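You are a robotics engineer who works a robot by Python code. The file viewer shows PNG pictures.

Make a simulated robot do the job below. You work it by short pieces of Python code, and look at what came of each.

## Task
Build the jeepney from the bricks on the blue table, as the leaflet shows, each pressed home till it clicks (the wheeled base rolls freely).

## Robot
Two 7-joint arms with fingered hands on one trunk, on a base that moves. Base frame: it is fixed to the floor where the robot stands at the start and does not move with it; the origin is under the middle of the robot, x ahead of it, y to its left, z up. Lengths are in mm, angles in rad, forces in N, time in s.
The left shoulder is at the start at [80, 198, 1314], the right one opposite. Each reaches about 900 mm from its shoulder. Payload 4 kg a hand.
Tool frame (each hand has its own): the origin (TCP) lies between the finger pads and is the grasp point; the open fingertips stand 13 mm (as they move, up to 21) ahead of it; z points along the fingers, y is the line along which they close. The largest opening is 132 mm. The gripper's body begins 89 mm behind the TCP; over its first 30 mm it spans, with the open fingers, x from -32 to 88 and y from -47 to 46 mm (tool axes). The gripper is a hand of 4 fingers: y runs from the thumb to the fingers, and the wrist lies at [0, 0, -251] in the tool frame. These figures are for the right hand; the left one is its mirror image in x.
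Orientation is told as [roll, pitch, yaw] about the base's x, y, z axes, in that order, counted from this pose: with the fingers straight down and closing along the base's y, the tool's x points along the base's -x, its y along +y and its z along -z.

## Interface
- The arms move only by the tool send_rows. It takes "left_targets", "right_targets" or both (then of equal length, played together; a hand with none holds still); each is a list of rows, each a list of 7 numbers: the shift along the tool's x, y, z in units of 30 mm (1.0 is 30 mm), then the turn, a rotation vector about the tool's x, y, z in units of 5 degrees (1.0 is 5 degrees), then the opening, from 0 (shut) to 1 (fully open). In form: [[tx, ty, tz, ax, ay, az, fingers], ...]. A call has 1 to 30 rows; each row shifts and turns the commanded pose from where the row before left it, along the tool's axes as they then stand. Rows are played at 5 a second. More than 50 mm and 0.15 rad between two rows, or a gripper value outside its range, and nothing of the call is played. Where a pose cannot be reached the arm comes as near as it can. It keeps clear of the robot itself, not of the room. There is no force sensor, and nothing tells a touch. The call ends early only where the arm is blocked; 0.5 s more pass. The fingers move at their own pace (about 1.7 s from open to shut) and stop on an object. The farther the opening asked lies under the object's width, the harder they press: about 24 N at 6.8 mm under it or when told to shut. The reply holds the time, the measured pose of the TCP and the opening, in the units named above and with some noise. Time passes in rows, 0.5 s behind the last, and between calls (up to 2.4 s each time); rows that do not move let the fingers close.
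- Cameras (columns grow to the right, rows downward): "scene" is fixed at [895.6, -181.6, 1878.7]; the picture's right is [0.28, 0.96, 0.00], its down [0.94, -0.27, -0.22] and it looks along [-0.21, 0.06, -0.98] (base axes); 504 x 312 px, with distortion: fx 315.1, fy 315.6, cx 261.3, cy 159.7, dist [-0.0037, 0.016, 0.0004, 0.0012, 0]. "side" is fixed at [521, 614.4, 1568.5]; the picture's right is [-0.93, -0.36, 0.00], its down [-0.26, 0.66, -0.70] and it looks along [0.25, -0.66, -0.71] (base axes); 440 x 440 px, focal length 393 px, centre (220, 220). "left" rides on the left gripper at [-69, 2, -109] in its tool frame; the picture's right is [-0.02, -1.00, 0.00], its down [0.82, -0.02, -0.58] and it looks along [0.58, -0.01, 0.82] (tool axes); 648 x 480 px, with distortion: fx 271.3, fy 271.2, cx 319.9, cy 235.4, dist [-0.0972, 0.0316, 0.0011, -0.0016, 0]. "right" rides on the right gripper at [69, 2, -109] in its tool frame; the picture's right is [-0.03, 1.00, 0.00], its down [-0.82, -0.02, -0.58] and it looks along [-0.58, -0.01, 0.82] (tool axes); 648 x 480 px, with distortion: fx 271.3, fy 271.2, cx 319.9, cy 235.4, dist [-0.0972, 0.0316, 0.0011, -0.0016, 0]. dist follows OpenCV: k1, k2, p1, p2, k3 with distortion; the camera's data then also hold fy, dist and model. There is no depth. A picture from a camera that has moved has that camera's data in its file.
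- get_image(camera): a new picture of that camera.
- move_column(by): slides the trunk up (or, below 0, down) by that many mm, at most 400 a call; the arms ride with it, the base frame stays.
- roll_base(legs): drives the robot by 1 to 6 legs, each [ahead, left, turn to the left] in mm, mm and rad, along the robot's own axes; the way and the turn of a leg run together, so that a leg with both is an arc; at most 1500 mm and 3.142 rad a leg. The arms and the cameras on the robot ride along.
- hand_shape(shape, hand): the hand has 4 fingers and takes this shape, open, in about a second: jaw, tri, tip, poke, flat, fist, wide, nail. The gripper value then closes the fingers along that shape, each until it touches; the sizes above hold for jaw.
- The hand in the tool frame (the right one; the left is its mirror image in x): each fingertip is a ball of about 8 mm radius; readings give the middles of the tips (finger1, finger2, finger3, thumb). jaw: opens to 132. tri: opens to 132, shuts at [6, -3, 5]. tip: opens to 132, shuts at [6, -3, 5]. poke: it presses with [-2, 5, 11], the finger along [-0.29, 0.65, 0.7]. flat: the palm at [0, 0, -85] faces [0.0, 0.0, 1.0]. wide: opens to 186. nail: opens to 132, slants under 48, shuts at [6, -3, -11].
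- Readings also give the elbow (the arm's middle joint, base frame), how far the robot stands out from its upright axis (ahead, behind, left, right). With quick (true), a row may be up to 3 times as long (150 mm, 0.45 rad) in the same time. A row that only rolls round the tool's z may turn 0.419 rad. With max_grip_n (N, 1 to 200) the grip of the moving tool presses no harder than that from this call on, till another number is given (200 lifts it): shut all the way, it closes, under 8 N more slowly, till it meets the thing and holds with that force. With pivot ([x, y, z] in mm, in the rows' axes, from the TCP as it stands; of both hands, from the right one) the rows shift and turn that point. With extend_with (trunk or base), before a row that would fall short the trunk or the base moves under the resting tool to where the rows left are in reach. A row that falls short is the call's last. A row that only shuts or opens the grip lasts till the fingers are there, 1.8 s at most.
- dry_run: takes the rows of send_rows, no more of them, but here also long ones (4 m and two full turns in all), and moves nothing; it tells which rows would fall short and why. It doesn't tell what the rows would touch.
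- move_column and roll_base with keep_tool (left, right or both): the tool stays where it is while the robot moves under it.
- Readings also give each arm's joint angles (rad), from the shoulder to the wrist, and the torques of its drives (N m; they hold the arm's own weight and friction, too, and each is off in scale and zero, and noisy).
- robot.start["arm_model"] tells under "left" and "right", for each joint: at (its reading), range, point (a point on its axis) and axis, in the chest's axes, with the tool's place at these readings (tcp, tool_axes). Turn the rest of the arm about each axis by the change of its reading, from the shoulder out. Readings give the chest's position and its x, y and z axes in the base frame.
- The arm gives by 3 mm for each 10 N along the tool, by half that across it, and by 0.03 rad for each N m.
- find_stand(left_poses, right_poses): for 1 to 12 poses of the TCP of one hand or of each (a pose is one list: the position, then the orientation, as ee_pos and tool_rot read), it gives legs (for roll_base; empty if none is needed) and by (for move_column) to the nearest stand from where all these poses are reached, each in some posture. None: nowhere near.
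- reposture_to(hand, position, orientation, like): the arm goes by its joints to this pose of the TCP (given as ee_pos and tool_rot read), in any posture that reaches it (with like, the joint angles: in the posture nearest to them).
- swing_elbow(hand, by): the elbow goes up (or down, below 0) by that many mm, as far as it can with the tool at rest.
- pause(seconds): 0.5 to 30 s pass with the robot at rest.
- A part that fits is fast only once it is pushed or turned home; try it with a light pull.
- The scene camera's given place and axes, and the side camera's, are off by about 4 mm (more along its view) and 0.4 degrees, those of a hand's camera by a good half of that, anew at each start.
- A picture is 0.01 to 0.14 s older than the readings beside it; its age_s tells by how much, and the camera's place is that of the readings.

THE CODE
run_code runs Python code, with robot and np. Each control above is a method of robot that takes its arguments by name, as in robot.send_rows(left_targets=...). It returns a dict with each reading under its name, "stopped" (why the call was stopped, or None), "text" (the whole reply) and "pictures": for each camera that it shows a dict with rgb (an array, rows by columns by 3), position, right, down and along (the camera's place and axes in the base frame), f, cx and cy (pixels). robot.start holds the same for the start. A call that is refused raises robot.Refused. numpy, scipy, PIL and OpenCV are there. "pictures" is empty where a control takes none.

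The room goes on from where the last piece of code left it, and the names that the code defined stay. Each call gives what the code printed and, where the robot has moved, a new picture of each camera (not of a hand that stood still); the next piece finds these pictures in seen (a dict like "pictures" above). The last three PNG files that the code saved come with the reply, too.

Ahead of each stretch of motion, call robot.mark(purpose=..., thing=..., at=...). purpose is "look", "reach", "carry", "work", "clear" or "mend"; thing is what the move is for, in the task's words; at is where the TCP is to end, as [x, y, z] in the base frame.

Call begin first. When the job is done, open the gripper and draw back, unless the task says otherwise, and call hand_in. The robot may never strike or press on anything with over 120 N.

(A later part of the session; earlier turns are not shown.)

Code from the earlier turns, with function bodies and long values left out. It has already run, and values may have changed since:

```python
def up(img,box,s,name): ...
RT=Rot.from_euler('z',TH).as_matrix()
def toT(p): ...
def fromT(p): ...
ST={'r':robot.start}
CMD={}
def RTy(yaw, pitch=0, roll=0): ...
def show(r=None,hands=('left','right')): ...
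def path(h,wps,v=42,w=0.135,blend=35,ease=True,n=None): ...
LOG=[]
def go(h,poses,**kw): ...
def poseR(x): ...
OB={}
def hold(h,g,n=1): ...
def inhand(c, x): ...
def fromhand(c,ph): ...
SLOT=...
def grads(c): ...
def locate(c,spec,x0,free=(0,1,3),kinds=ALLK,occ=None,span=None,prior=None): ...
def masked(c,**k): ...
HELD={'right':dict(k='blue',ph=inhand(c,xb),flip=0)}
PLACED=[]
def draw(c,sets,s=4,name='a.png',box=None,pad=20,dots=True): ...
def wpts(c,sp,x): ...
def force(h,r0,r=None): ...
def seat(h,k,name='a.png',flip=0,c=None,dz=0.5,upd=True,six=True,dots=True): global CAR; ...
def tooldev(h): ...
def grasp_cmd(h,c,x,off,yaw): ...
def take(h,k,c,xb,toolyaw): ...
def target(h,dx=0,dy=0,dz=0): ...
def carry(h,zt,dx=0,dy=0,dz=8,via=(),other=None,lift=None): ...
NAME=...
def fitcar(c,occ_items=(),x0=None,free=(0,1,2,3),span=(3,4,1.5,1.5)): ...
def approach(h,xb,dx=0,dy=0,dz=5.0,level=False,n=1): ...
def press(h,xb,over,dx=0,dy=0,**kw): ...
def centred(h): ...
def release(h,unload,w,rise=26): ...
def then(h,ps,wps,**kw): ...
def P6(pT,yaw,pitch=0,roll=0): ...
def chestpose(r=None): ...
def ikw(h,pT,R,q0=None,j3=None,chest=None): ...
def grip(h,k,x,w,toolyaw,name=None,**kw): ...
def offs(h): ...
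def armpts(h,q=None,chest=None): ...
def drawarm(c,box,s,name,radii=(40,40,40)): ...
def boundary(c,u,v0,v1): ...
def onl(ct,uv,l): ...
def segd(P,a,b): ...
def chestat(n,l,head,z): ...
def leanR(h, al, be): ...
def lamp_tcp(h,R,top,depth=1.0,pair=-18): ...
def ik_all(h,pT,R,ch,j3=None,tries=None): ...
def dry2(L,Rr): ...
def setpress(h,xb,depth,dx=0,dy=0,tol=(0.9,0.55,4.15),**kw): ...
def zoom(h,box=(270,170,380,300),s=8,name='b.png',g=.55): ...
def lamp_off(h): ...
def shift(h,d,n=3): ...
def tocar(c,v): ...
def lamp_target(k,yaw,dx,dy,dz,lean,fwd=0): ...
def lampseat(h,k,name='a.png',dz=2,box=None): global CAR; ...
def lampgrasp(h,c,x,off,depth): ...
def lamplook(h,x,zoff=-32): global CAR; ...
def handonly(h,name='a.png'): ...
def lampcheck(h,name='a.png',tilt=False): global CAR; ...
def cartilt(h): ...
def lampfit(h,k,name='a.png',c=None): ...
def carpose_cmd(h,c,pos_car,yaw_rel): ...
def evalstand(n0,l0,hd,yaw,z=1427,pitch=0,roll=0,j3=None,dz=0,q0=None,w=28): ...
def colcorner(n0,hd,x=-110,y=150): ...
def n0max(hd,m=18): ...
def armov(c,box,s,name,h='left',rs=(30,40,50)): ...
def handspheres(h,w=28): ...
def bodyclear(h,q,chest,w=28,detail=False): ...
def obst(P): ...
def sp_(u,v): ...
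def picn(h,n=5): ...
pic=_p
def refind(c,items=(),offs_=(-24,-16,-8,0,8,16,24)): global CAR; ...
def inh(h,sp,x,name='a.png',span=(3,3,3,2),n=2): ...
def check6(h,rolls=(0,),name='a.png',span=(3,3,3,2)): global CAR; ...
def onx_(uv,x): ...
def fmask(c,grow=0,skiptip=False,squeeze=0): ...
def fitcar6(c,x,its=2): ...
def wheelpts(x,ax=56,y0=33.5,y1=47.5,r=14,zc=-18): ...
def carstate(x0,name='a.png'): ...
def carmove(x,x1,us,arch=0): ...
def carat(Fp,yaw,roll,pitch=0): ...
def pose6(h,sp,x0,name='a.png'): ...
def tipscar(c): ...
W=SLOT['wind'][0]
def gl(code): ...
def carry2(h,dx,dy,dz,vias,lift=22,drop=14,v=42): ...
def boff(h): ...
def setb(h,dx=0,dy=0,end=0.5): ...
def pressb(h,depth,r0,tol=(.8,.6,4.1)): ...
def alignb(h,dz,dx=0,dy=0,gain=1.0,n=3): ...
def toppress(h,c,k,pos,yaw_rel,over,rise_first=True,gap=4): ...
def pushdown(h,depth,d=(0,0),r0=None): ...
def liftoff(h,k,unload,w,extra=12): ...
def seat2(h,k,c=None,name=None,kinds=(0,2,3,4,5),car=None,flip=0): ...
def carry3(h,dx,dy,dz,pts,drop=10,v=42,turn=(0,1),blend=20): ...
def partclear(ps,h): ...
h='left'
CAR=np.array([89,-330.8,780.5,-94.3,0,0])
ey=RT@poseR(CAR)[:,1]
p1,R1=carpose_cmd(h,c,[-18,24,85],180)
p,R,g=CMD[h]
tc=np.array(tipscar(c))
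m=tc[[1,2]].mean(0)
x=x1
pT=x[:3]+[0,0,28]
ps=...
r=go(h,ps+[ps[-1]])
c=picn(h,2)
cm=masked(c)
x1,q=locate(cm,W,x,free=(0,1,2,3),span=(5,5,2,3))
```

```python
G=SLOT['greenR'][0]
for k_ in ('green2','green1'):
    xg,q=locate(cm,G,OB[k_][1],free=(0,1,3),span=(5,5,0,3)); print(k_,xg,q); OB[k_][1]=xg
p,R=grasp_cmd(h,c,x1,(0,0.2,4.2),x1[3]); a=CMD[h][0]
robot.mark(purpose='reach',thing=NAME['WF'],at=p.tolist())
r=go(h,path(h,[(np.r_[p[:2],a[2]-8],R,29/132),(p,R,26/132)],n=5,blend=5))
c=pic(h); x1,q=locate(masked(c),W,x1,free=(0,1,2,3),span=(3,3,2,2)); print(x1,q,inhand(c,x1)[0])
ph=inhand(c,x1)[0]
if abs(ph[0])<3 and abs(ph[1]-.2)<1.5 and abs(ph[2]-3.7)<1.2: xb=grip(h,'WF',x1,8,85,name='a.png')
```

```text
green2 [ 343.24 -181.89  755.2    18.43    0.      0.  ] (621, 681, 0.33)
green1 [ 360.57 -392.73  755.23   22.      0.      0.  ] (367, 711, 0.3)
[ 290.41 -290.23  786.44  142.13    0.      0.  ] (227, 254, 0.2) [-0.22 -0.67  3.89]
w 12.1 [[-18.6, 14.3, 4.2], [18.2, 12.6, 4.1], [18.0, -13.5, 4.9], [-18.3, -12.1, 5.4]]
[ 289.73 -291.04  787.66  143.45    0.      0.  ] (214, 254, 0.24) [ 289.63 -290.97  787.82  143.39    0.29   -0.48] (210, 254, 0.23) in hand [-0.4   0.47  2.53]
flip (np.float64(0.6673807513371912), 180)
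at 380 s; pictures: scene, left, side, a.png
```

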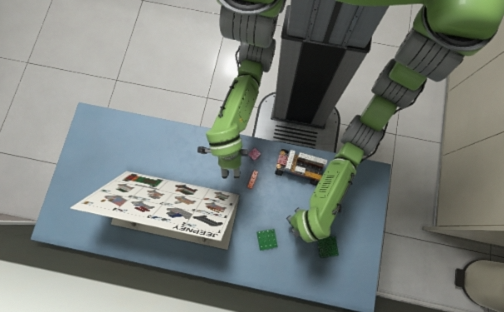

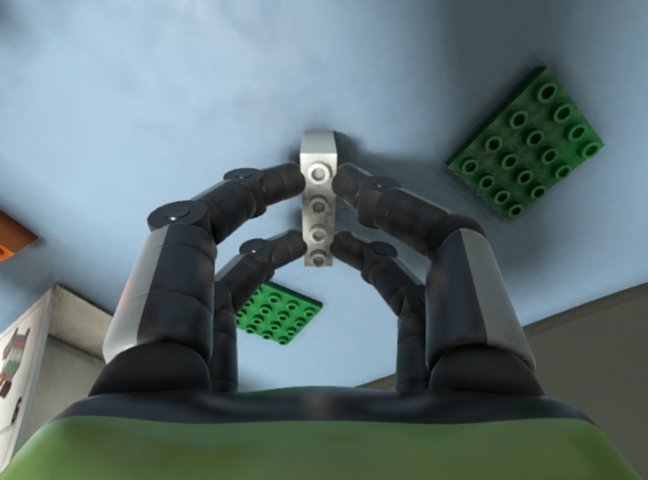

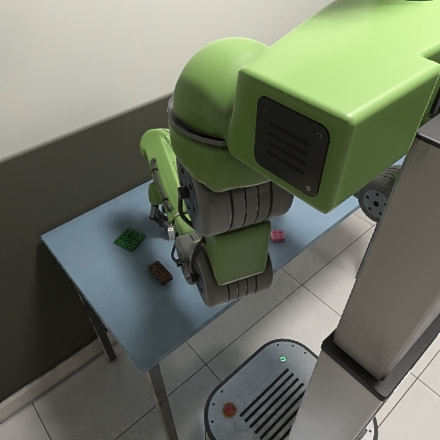

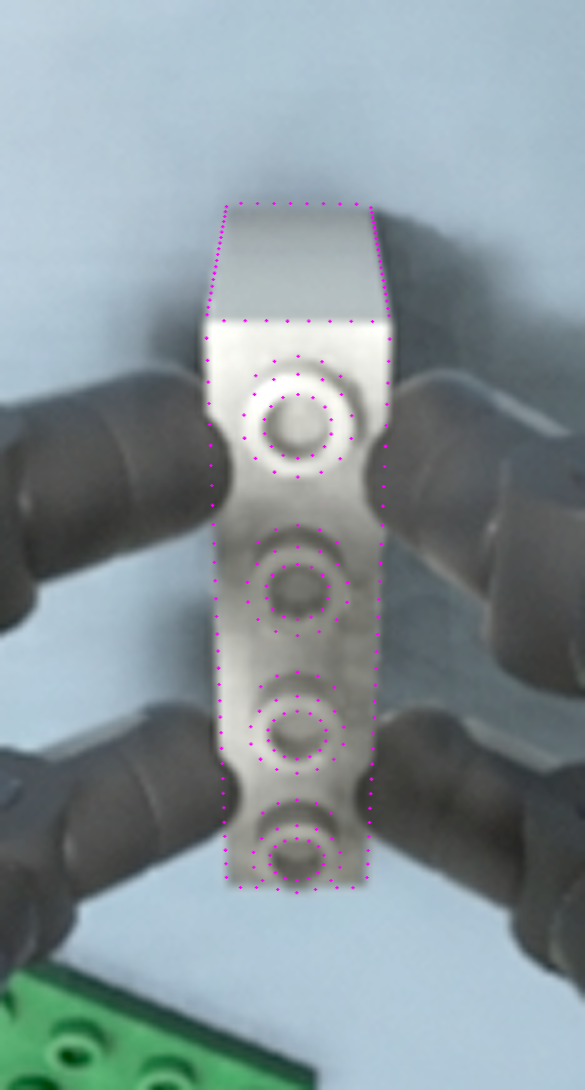

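```python
ps=carry3(h,-6,0,9,[[284,-289,820],[200,-278,860]],drop=10,v=40,turn=(0,.85),blend=25)
print(partclear(ps,h)[-7:])
robot.mark(purpose='carry',thing=NAME['WF'],at=ps[-1][0].tolist())
r=go(h,ps+[ps[-1]]); show(hands=[h])
c=pic(h); refind(c,[(W,fromhand(c,HELD[h]['ph']))],offs_=(-8,0,8)); xb=check6(h)
```

```text
[(-89, -28, 115, 166, np.float64(23.3)), (-91, -27, 100, 145, np.float64(31.7)), (-92, -27, 83, 121, np.float64(38.8)), (-91, -25, 59, 90, np.float64(41.7)), (-89, -23, 34, 57, np.float64(43.9)), (-87, -23, 17, 34, np.float64(45.0)), (-86, -22, 16, 32, np.float64(35.6))]
t 382.9 stopped None
left T [ 115.7 -277.2  856. ] rpyT [ 0.57  0.17 84.34] w 12.0 dev [-1.5  0.3 -0.6] [-0.12  0.25  0.01] q [-0.545, -0.827, 1.248, 1.557, 2.063, 2.625, -0.649]
refind [(0.72, 0), (0.42, 8), (0.39, -8)] [  88.92 -330.63  780.31  -94.57]
part [ 113.96 -279.53  852.72   85.63    0.33    0.29] (203, 254, 0.29) in hand [-0.06  0.52  2.94] | car [  88.9  -330.64  780.31  -94.56] (515, 1196, 0.39)
BOTTOM OFF x -5.00 y -3.48 up 8.27 yaw 0.18 roll 0.3 pitch 0.3
at 383 s; pictures: scene, left, side, a.png
```

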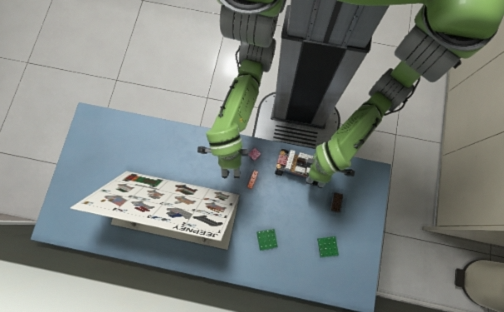

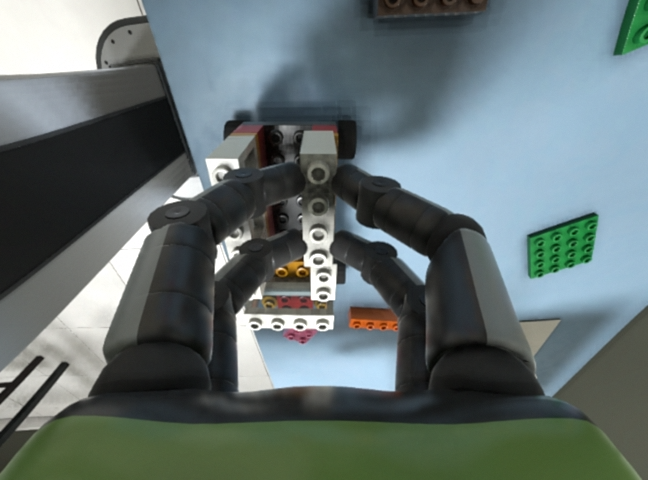

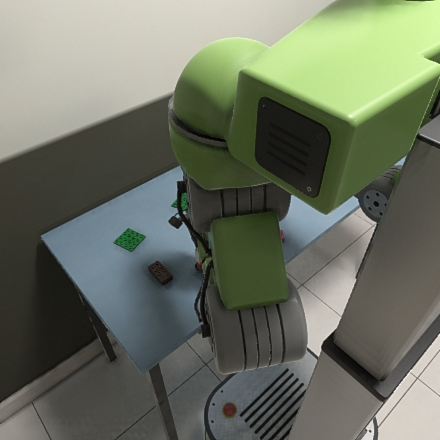

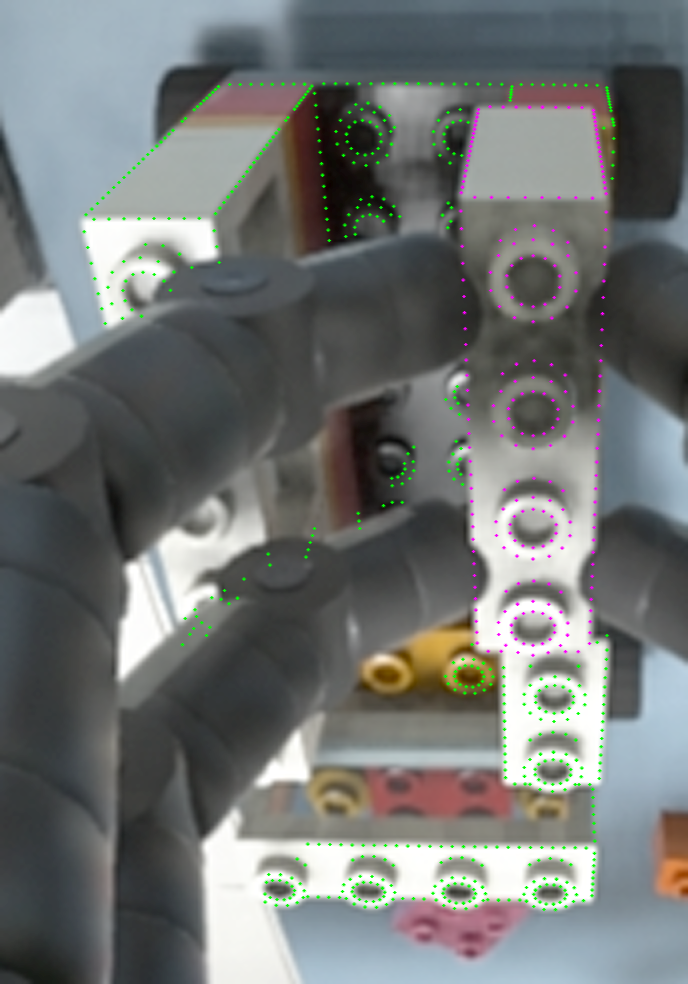

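```python
r=alignb(h,5.9,dx=-1.2,dy=-0.3,n=4); xb=check6(h); show(hands=[h])
```

```text
part [ 117.02 -283.26  851.19   85.23   -0.74   -0.29] (189, 254, 0.27) in hand [0.03 0.5  3.13] | car [  89.62 -330.47  781.45  -94.44] (518, 1247, 0.34)
BOTTOM OFF x -1.53 y -0.10 up 5.73 yaw -0.33 roll -0.7 pitch -0.3
t 384.2 stopped None
left T [ 117.9 -280.9  853.7] rpyT [ 0.06 -0.52 84.05] w 12.0 dev [-1.9  0.8 -0.6] [ 0.03 -0.1  -0.1 ] q [-0.565, -0.841, 1.278, 1.513, 2.108, 2.552, -0.578]
at 384 s; pictures: scene, left, side, a.png
```

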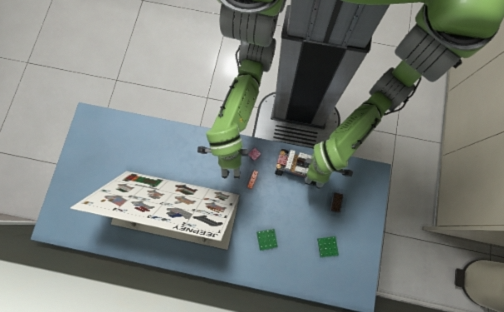

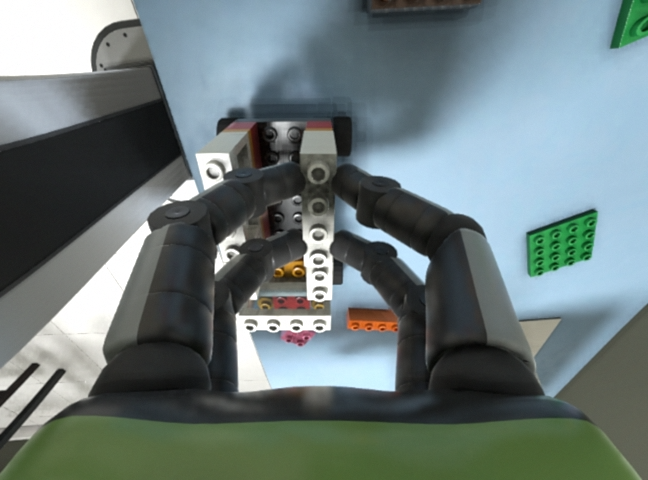

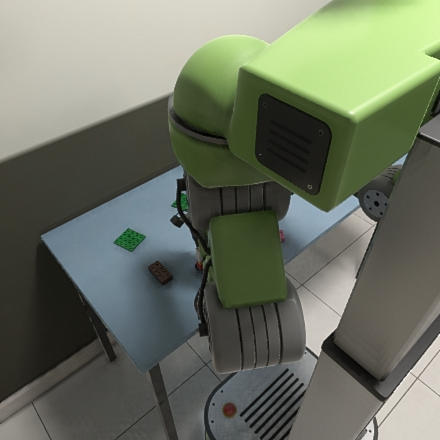

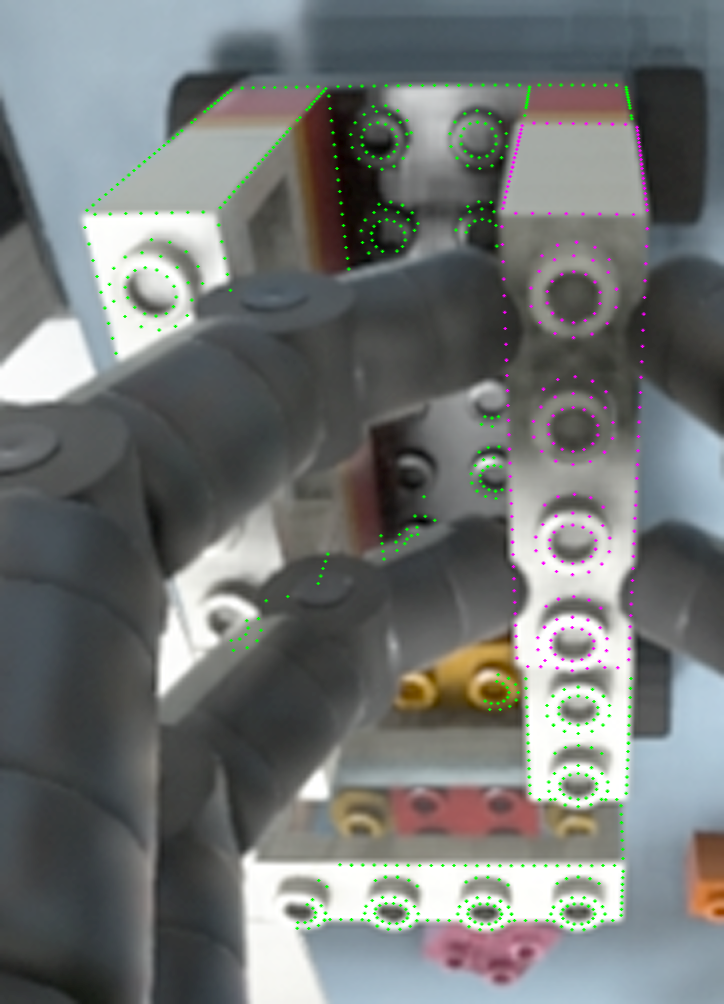

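```python
p,R,g=CMD[h]; ex=RT@poseR(CAR)[:,0]; q=p+ex*1.25
robot.mark(purpose='work',thing=NAME['WF'],at=(q-[0,0,5.7]).tolist())
r0=ST['r']; r=go(h,[(q-[0,0,d],R,g) for d in (0.3,0.8,2.8,4.4)]); print('F',force(h,r0)); xb=check6(h); o=boff(h)
if abs(o[0])<.9 and abs(o[1])<.55 and o[2]<4.2:
    p,R,g=CMD[h]; r=go(h,[(p-[0,0,d],R,g) for d in (4.5,9,9,4.5)]); print('F',force(h,r0),r[h+'_fingertips']); xb=check6(h,span=(3,3,6,2)); centred(h)
```

```text
F 6.5
part [ 118.18 -284.25  848.6    85.39   -0.66   -0.17] (190, 254, 0.25) in hand [-0.06  0.46  2.55] | car [  90.6  -330.15  781.59  -94.37] (539, 1276, 0.32)
BOTTOM OFF x 0.01 y 0.26 up 3.08 yaw -0.24 roll -0.7 pitch -0.2
F 6.7 [[-18.6, 14.3, 4.2], [18.2, 12.6, 4.1], [17.9, -11.9, 4.3], [-17.6, -11.7, 4.8]]
part [ 116.96 -285.76  843.96   85.48   -0.79   -0.29] (191, 254, 0.24) in hand [-0.1   0.77  2.1 ] | car [  89.49 -331.8   779.98  -94.31] (538, 1270, 0.35)
BOTTOM OFF x -0.29 y 0.29 up -0.04 yaw -0.21 roll -0.8 pitch -0.3
up if centred -0.20
at 387 s; pictures: scene, left, side, a.png
```

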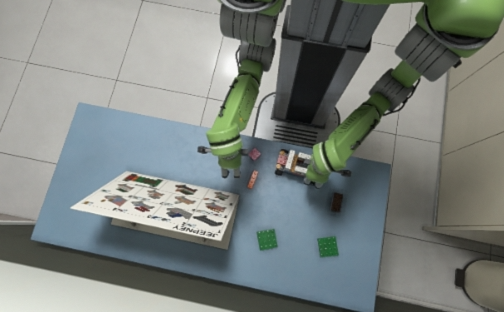

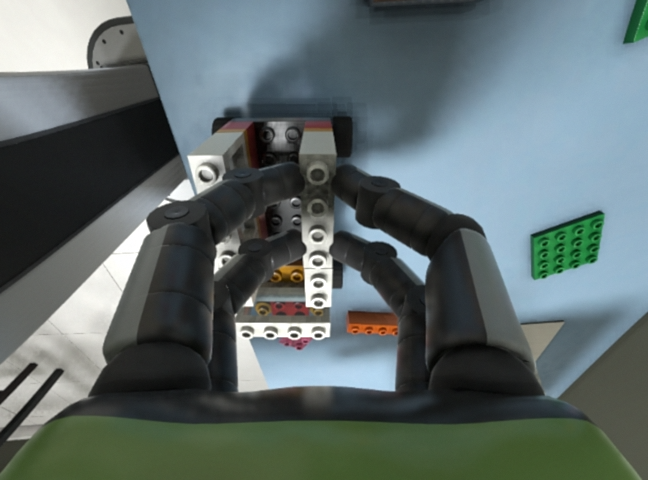

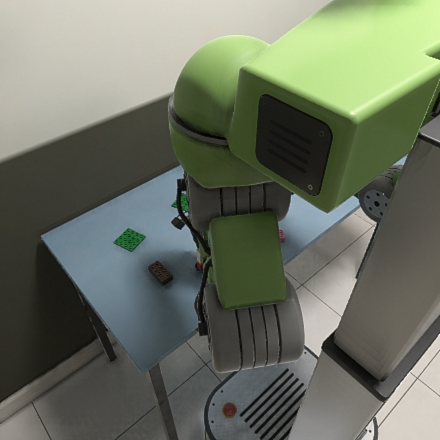

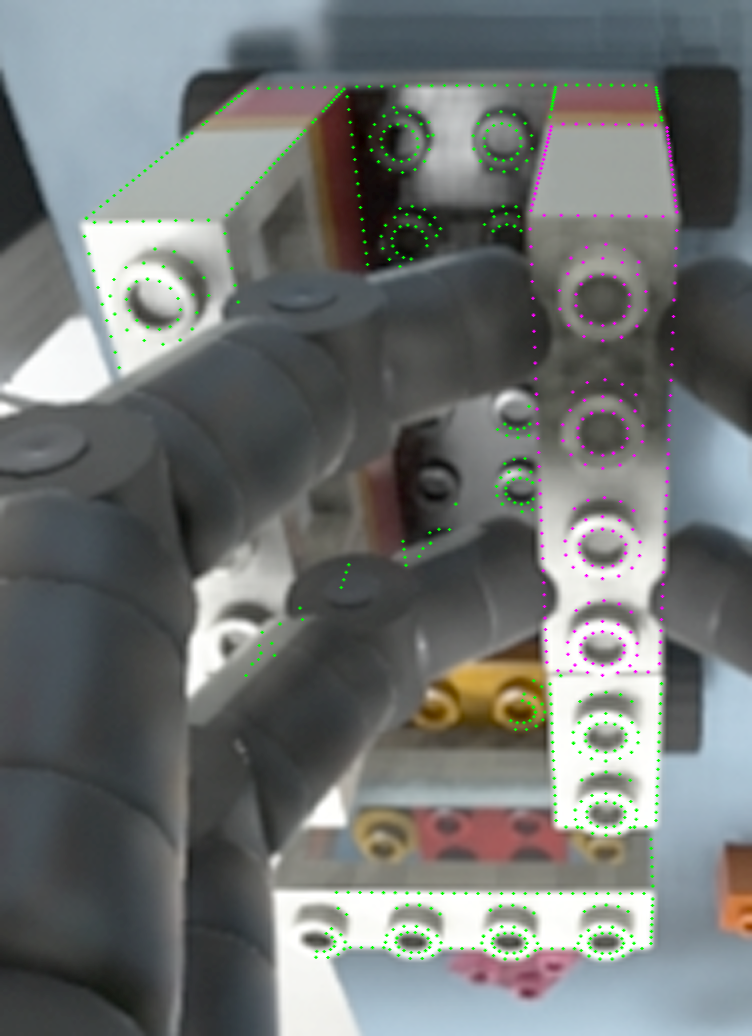

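```python
p,R,g=CMD[h]; robot.mark(purpose='clear',thing=NAME['WF'],at=(p+[0,0,3]).tolist())
r=go(h,[(p+[0,0,3],R,g),(p+[0,0,3],R,25/132)]); print(r[h+'_gripper_width'],r[h+'_fingertips'])
PLACED.append('WF'); c=picn(h,5); refind(c,offs_=(-12,-6,0,6,12)); x,q,E,cB=fitcar6(c,CAR); print(x,q); seat2(h,'WF',c,name='a.png'); seat2(h,'wF',c); print(tipscar(c))
```

```text
26.7 [[-18.0, 20.3, 4.8], [17.8, 19.6, 5.6], [18.9, -20.0, 5.2], [-18.3, -19.5, 5.3]]
refind [(0.91, -6), (0.9, 0), (0.63, -12), (0.55, 12)] [  90.23 -331.26  779.34  -94.25]
[  90.23 -331.27  779.33  -94.25    0.04    0.05] (739, 1516, 0.31)
WF up -0.41 (res 0.53) | up -0.40 roll 0.65 pitch 0.11 (205/246 res 0.33) car [  90.33 -330.93  780.26  -94.38] (578, 1270, 0.34)
wF up 4.48 (res 0.36) | up 4.95 roll -0.35 pitch -0.73 (71/148 res 0.20) car [  90.23 -331.27  779.29  -94.23] (681, 1413, 0.3)
[[-66.8, 5.3, 61.7], [-31.0, 4.9, 60.6], [-28.7, 44.5, 61.0], [-65.9, 45.1, 61.2]]
at 388 s; pictures: scene, left, side, a.png
```

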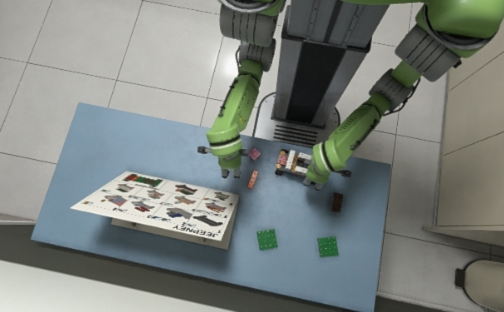

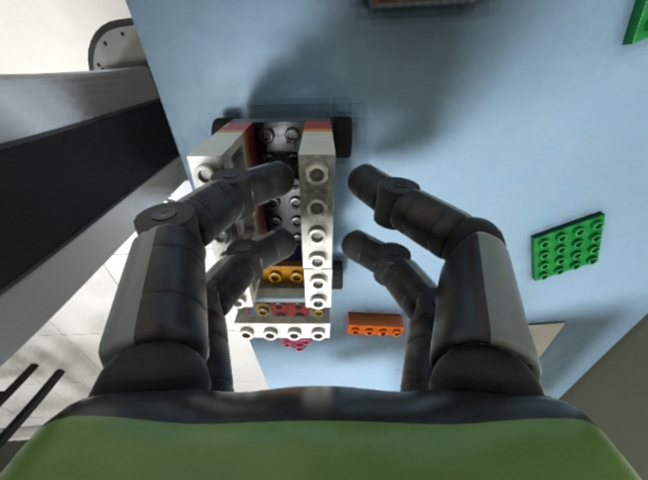

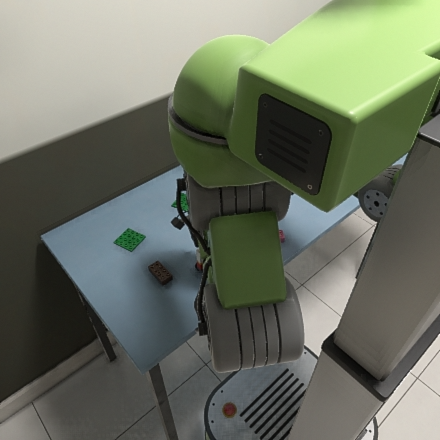

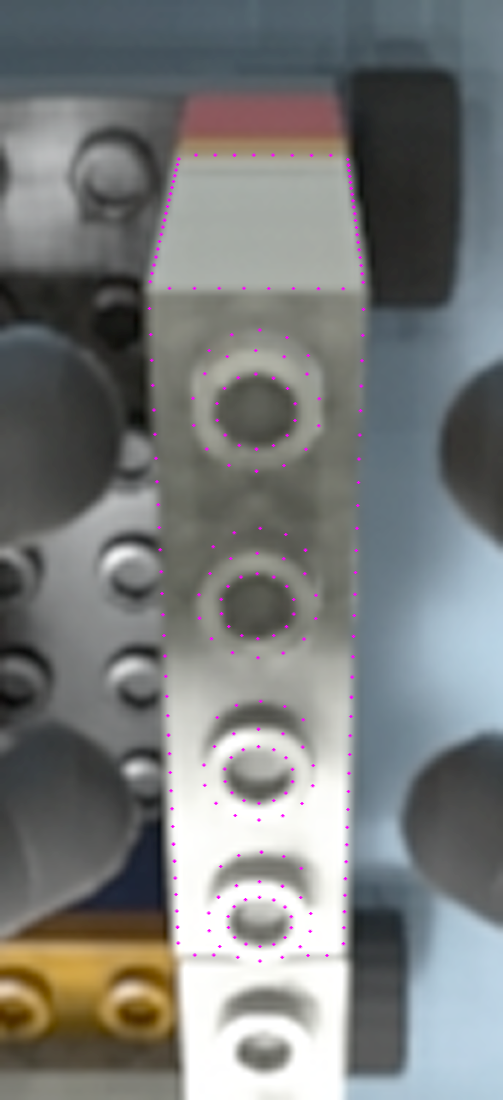

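```python
x=OB['green2'][1].copy(); x[3]+=90; a=toT(CMD[h][0]); pT=x[:3]+[0,0,34]
ps=path(h,[(fromT([a[0]+1,a[1],874]),None,27/132),(fromT([190,-250,868]),RTy(93),60/132),(fromT([pT[0]-10,pT[1]-4,815]),RTy(x[3]),80/132),(fromT(pT),RTy(x[3]),80/132)],blend=18,v=38)
print([toT(q[0]).round().tolist()+[round(q[2]*132)] for q in ps])
robot.mark(purpose='reach',thing=NAME['greenR'],at=ps[-1][0].tolist())
r=go(h,ps+[ps[-1]]); show(hands=[h]); print(r[h+'_fingertips'])
c=picn(h,3); cm=masked(c); x1,q=locate(cm,G,x,free=(0,1,2,3),span=(5,5,2,3)); print(x1,q,inhand(c,x1)[0])
draw(cm,[wpts(c,G,x1)],s=6,pad=40)
```

```text
[[121.0, -283.0, 867.0, 26], [146.0, -271.0, 872.0, 39], [177.0, -256.0, 869.0, 54], [208.0, -242.0, 861.0, 62], [238.0, -229.0, 850.0, 67], [268.0, -215.0, 839.0, 71], [297.0, -202.0, 828.0, 75], [327.0, -189.0, 817.0, 79], [340.0, -183.0, 799.0, 80], [343.0, -182.0, 789.0, 80]]
t 391.1 stopped None
left T [ 343.9 -184.   787.1] rpyT [  0.23   0.06 108.17] w 79.6 dev [ 0.7 -2.1 -2.1] [-0.13  0.2  -0.26] q [-0.108, 0.049, 0.766, 0.941, 2.374, 2.19, -0.358]
[[-17.5, 48.5, 5.7], [19.0, 48.7, 5.6], [17.7, -46.9, 6.1], [-17.4, -48.2, 4.5]]
[ 342.42 -182.05  754.61  108.45    0.      0.  ] (583, 690, 0.2) [-2.22 -0.26 32.05]
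at 391 s; pictures: scene, left, side, a.png
```

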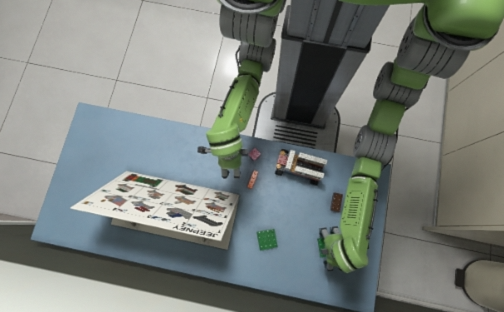

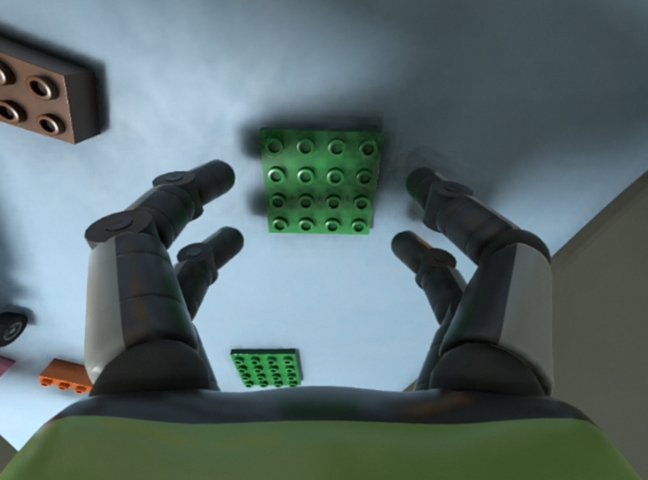

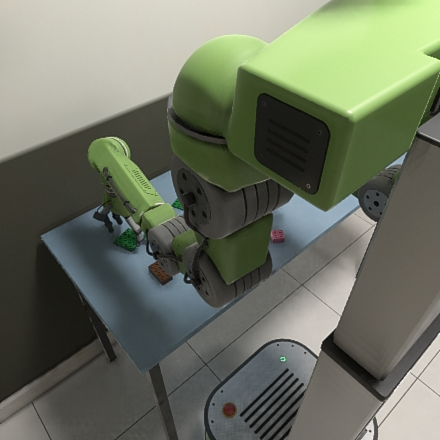

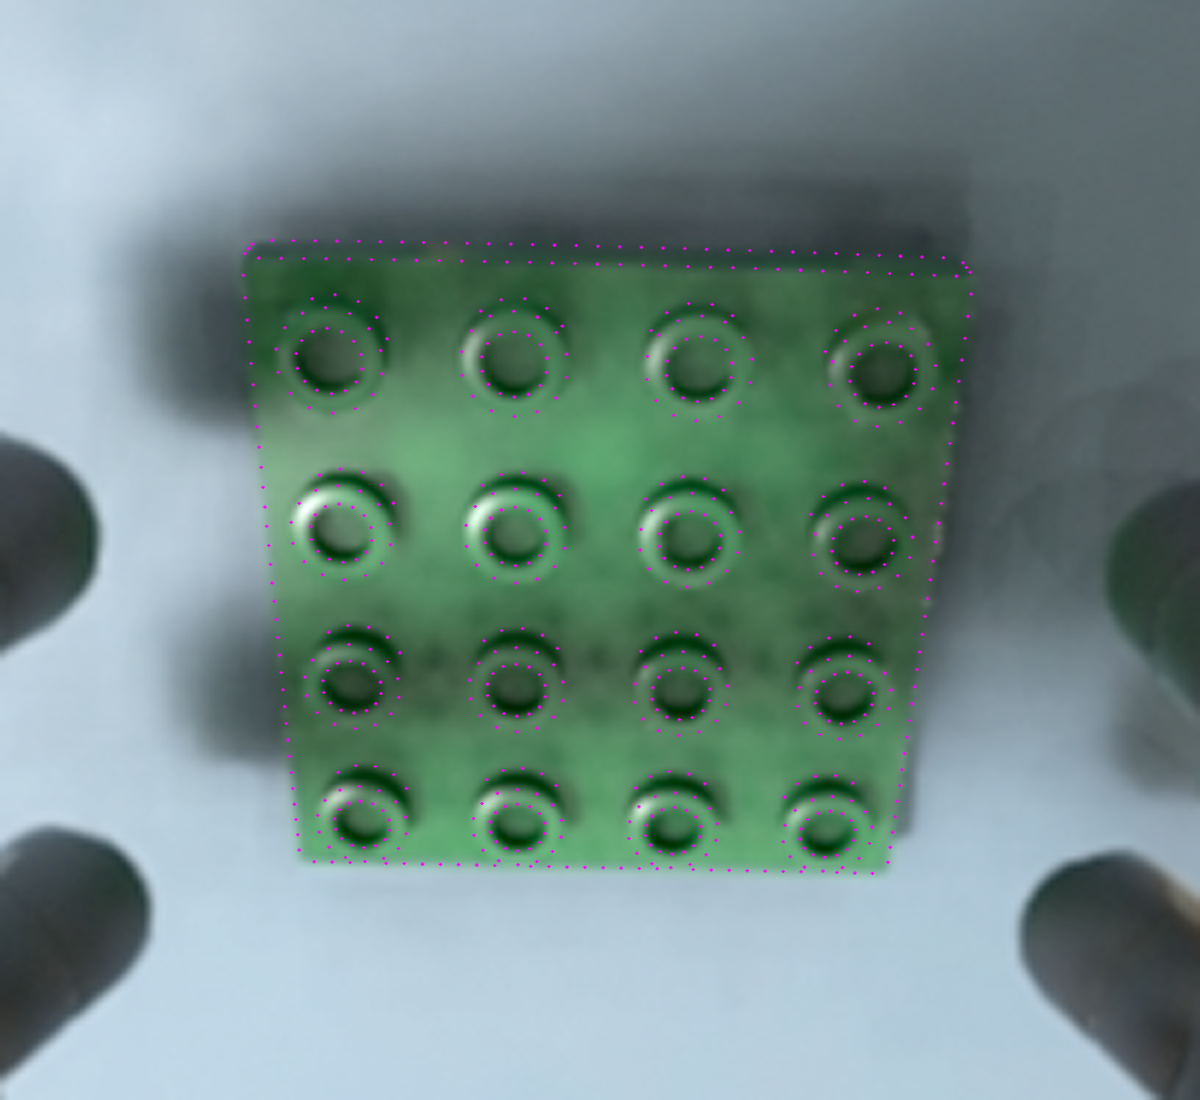

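```python
p,R=grasp_cmd(h,c,x1,(0,0.2,7.0),x1[3]); p=p+RT@np.array([.2,-.7,-.5]); r0=ST['r']
robot.mark(purpose='reach',thing=NAME['greenR'],at=p.tolist())
a,Ra,_=CMD[h]
r=go(h,[(a+(p-a)*s,R,w_/132) for s,w_ in ((.3,76),(.6,72),(.82,70),(.94,70),(1,70))]); print('F',force(h,r0),r[h+'_gripper_width'],r[h+'_fingertips']); show(hands=[h])
c,x1,x6=inh(h,G,x1,name=None)
```

```text
F 5.6 68.9 [[-18.7, 42.0, 4.5], [18.8, 41.4, 5.1], [17.9, -41.6, 5.1], [-17.6, -43.7, 4.4]]
t 392.2 stopped None
left T [ 344.1 -181.1  764.3] rpyT [ -0.29   0.06 108.69] w 68.9 dev [ 1.  -0.8  0.6] [ 0.01 -0.12 -0.09] q [-0.103, 0.063, 0.702, 0.944, 2.424, 2.101, -0.302]
left [ 342.05 -182.58  754.14  108.36] (556, 682, 0.26) tilt [ 0.07 -0.22] in hand [0.3  0.65 9.81] w 68.9 [[42.0, 4.5], [41.4, 5.1], [-41.6, 5.1], [-43.7, 4.4]]
at 392 s; pictures: scene, left, side
```

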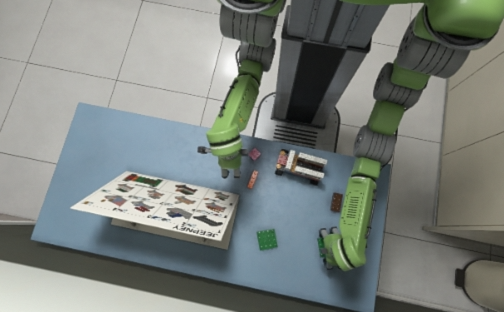

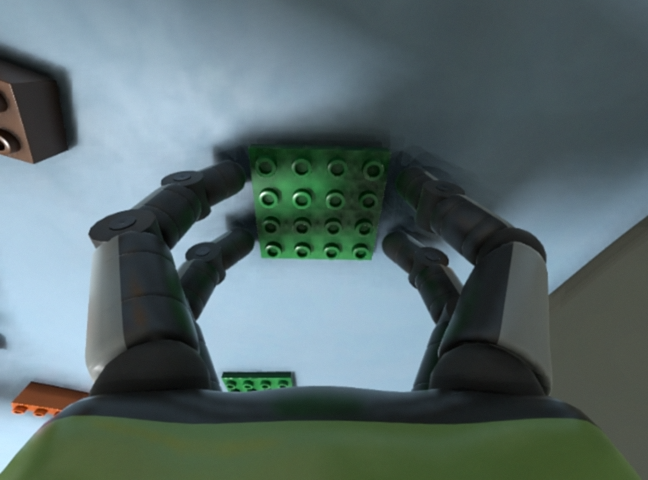

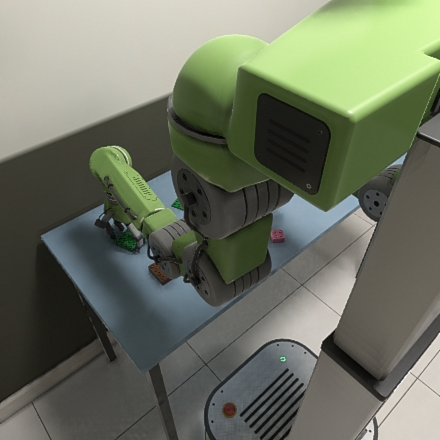

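```python
p,R,g=CMD[h]
r=go(h,[(p+[0,0,.5],R,0),(p+[0,0,.5],R,0),(p+[0,0,.5],R,0)],max_grip_n=8); print(r['clock'],r[h+'_gripper_width'],r[h+'_fingertips'])
c,x1,x6=inh(h,G,x1,name=None,n=1)
if r[h+'_gripper_width']<66:
    robot.mark(purpose='carry',thing=NAME['greenR'],at=(p+[0,0,10]).tolist())
    r=go(h,[(p+[0,0,4],R,0),(p+[0,0,10],R,0)]); print(r['clock'],r[h+'_gripper_width'],r[h+'_fingertips'])
    xg=x1.copy(); xg[2]+=5; c,x1,x6=inh(h,G,xg,span=(3,3,6,2),n=1)
```

```text
393.4 56.8 [[-18.3, 37.0, 4.3], [17.7, 38.4, 4.4], [17.5, -34.8, 5.4], [-18.2, -36.1, 5.0]]
left [ 341.53 -183.18  754.39  108.48] (551, 682, 0.24) tilt [-0.07  0.06] in hand [ 0.45  1.04 10.3 ] w 56.8 [[37.0, 4.3], [38.4, 4.4], [-34.8, 5.4], [-36.1, 5.0]]
394.3 46.2 [[-18.0, 29.0, 4.1], [17.5, 31.6, 4.6], [17.7, -31.6, 5.0], [-18.3, -26.3, 4.0]]
left [ 341.94 -180.35  756.74  108.39] (417, 684, 0.33) tilt [0.07 2.79] in hand [-0.06 -0.18 14.7 ] w 46.2 [[29.0, 4.1], [31.6, 4.6], [-31.6, 5.0], [-26.3, 4.0]]
at 394 s; pictures: scene, left, side, a.png
```

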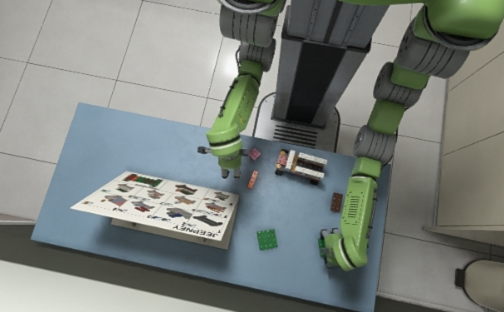

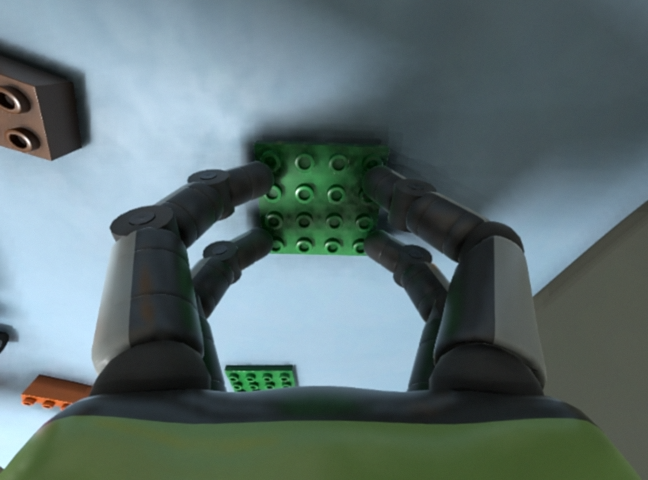

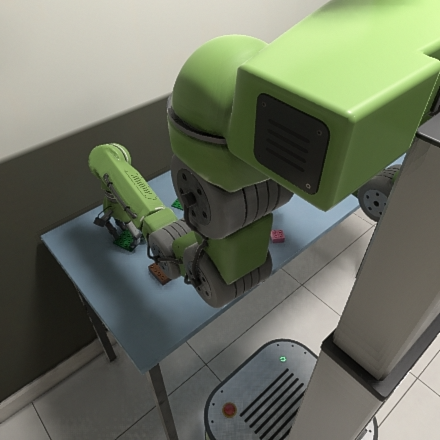

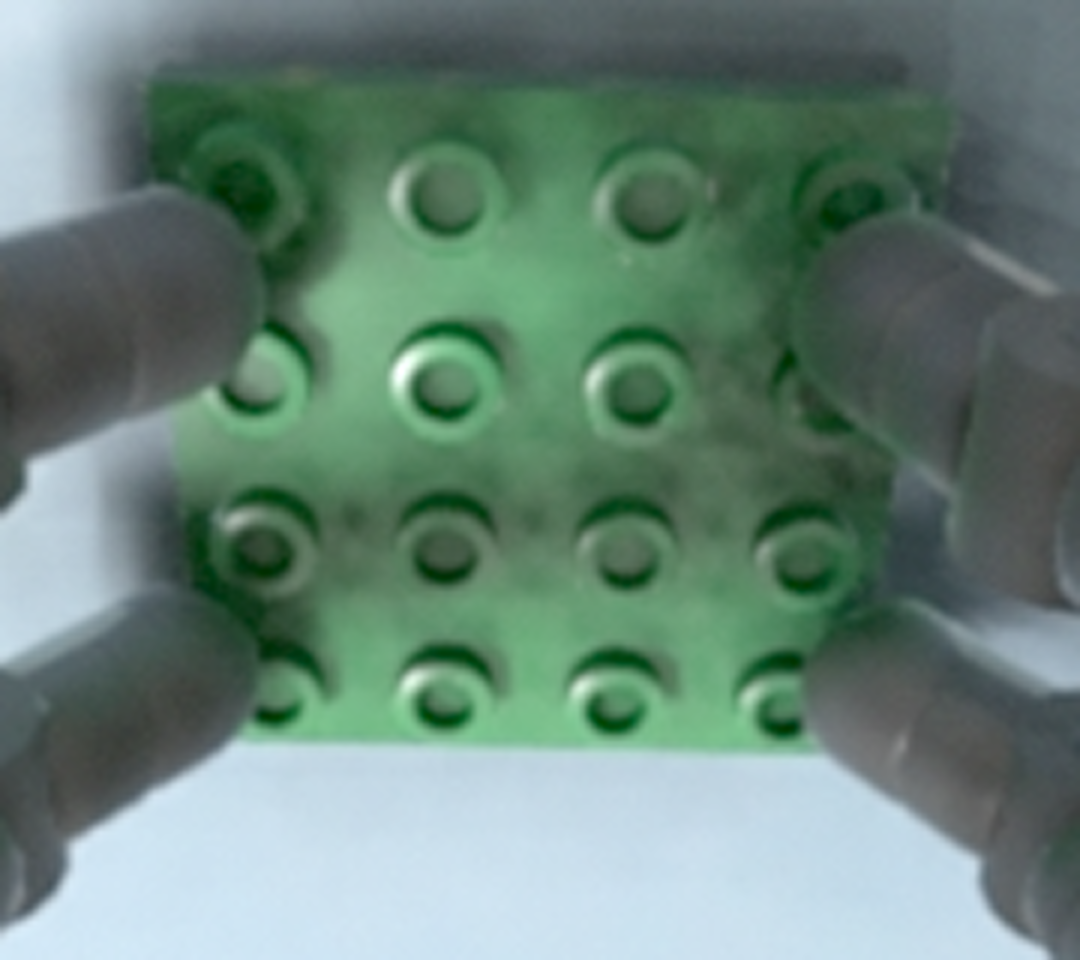

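```python
c,x6=pose6(h,G,x6)
seenw=set()
for t,e,cm_ in LOG:
    for hh in ('left','right'):
        if e.get(hh+'_shape')=='nail':
            key=(hh,round(e[hh+'_gripper_width']/3),round(cm_[hh][2]*132))
            if key not in seenw: seenw.add(key); print(t,hh,'cmd',round(cm_[hh][2]*132,1),'w',e[hh+'_gripper_width'],e[hh+'_fingertips'])
```

```text
[ 342.28 -181.23  755.33  108.18    0.06    2.88] (483, 686, 0.27) [ 0.88 -0.21 16.11] w 46.2
tips in part [array([18.1, 29.4, 12.8]), array([-17.4,  31.8,  10.5]), array([-17.1, -31.4,  10.4]), array([ 18.7, -25.9,  13.2])]
216.6 right cmd 26.0 w 26.8 [[18.2, 19.2, -10.8], [-17.2, 19.1, -11.2], [-18.2, -20.1, -10.3], [19.2, -22.1, -10.8]]
217.8 right cmd 26.0 w 25.1 [[17.5, 21.2, -10.6], [-18.1, 20.5, -10.8], [-17.7, -20.9, -11.2], [19.2, -20.9, -10.8]]
219.1 right cmd 0 w 13.1 [[18.1, 13.1, -11.2], [-18.2, 13.3, -11.2], [-18.6, -14.2, -10.6], [18.9, -15.1, -12.2]]
227.7 right cmd 0.0 w 14.7 [[18.6, 12.8, -13.7], [-17.7, 13.0, -13.3], [-17.9, -14.1, -12.1], [18.9, -13.9, -13.6]]
238.2 right cmd 42.0 w 40.3 [[18.5, 27.9, -10.8], [-17.5, 28.8, -10.3], [-18.1, -28.6, -11.4], [18.9, -28.1, -10.6]]
247.2 right cmd 22.0 w 27.1 [[17.2, 18.0, -11.5], [-18.2, 22.5, -10.7], [-18.0, -21.3, -10.9], [18.9, -20.8, -11.2]]
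248.8 right cmd 22.0 w 22.8 [[17.7, 18.5, -10.7], [-18.2, 19.5, -10.5], [-18.3, -20.6, -10.2], [19.4, -18.7, -12.0]]
250.4 right cmd 32.0 w 31.3 [[18.4, 24.2, -10.7], [-17.3, 23.9, -11.4], [-18.7, -25.0, -11.2], [18.9, -24.4, -11.3]]
256.2 right cmd 16.0 w 21.6 [[18.3, 12.1, -12.9], [-18.2, 21.0, -10.7], [-17.9, -21.0, -11.5], [19.3, -17.0, -13.2]]
257.5 right cmd 16.0 w 18.0 [[18.1, 7.5, -14.8], [-18.2, 21.0, -10.7], [-17.6, -19.5, -11.2], [19.4, -13.5, -13.9]]
262.4 right cmd 16.0 w 15.8 [[18.5, 16.2, -10.5], [-18.5, 15.9, -10.4], [-18.0, -16.0, -11.3], [19.2, -15.8, -11.3]]
at 394 s; pictures: a.png
```

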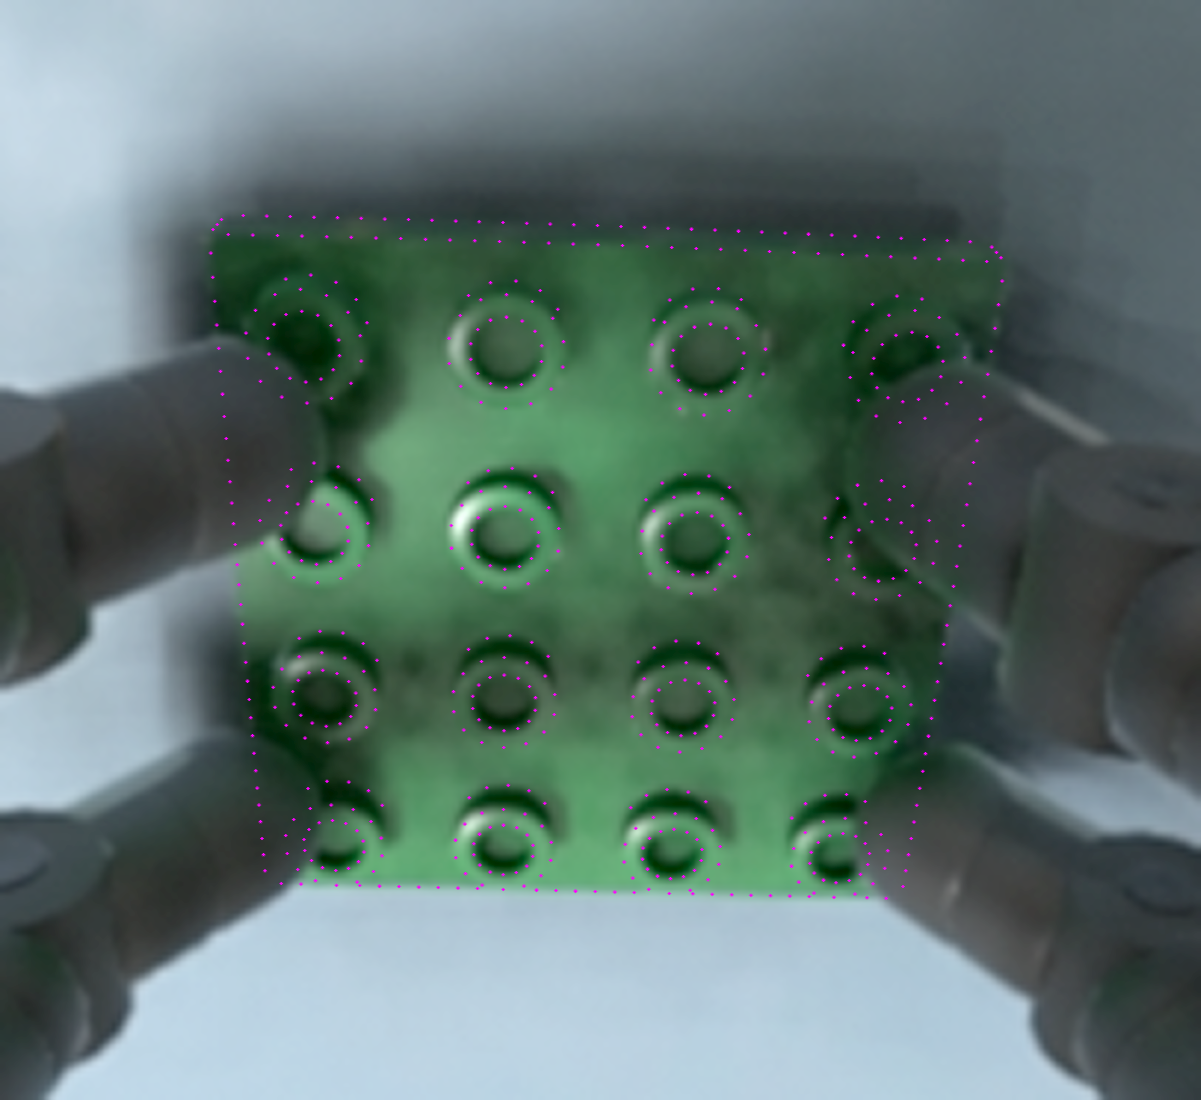

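```python
p,R,g=CMD[h]
robot.mark(purpose='mend',thing=NAME['greenR'],at=(p+[0,0,8]).tolist())
r=go(h,[(p-[0,0,1],R,0),(p-[0,0,1],R,84/132),(p+[0,0,8],R,100/132)],max_grip_n=200); print(r['clock'],r[h+'_gripper_width'],r[h+'_fingertips'])
r=robot.hand_shape(shape='nail',hand=h); ST['r']=r; CMD[h][2]=1; print(r['clock'],r[h+'_gripper_width'],r[h+'_fingertips'])
r=go(h,hold(h,69/132)); print(r['clock'],r[h+'_gripper_width'],r[h+'_fingertips'])
c=picn(h,3); cm=masked(c); x1,q=locate(cm,G,np.r_[x6[:2],754.5,x6[3],0,0],free=(0,1,2,3),span=(3,3,2,2)); print(x1,q,inhand(c,x1)[0])
```

```text
396.0 97.2 [[-18.0, 56.9, 5.5], [17.7, 56.8, 5.6], [17.9, -57.5, 6.4], [-17.2, -57.3, 4.6]]
396.9 130.3 [[-18.0, 74.4, 4.9], [17.3, 73.5, 5.1], [18.0, -74.3, 5.1], [-18.5, -73.8, 4.9]]
398.6 70.0 [[-18.0, 37.8, 3.2], [17.7, 37.9, 2.9], [17.5, -38.2, 2.7], [-18.4, -41.7, 5.2]]
[ 343.42 -182.58  754.12  107.27    0.      0.  ] (582, 686, 0.22) [ 1.02 -1.06 26.1 ]
at 399 s; pictures: scene, left, side
```

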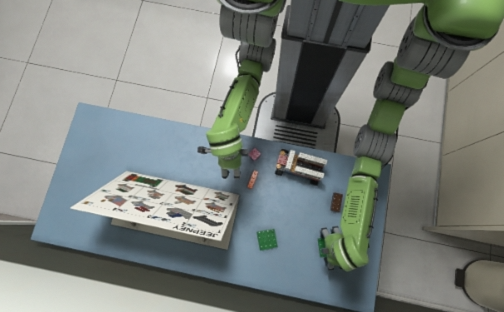

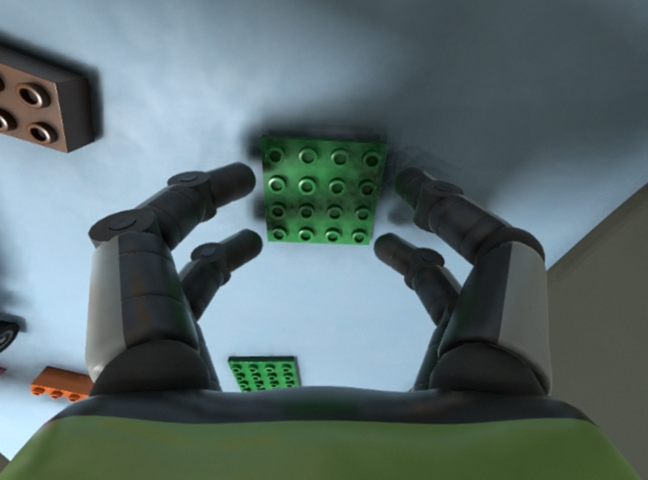

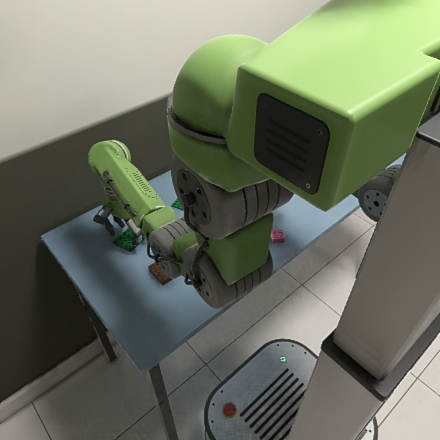

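```python
robot.mark(purpose='reach',thing=NAME['greenR'],at=(CMD[h][0]-[0,0,20]).tolist())
r=go(h,hold(h,62/132,2)); print(r['clock'],r[h+'_gripper_width'],r[h+'_fingertips'])
c=picn(h,3); up(c['rgb'],(130,110,510,300),3.5,'a.png')
```

```text
399.7 64.1 [[-18.1, 33.8, -1.3], [18.0, 33.9, 0.0], [17.3, -34.6, -1.1], [-18.3, -36.8, -0.4]]
at 400 s; pictures: scene, left, side, a.png
```

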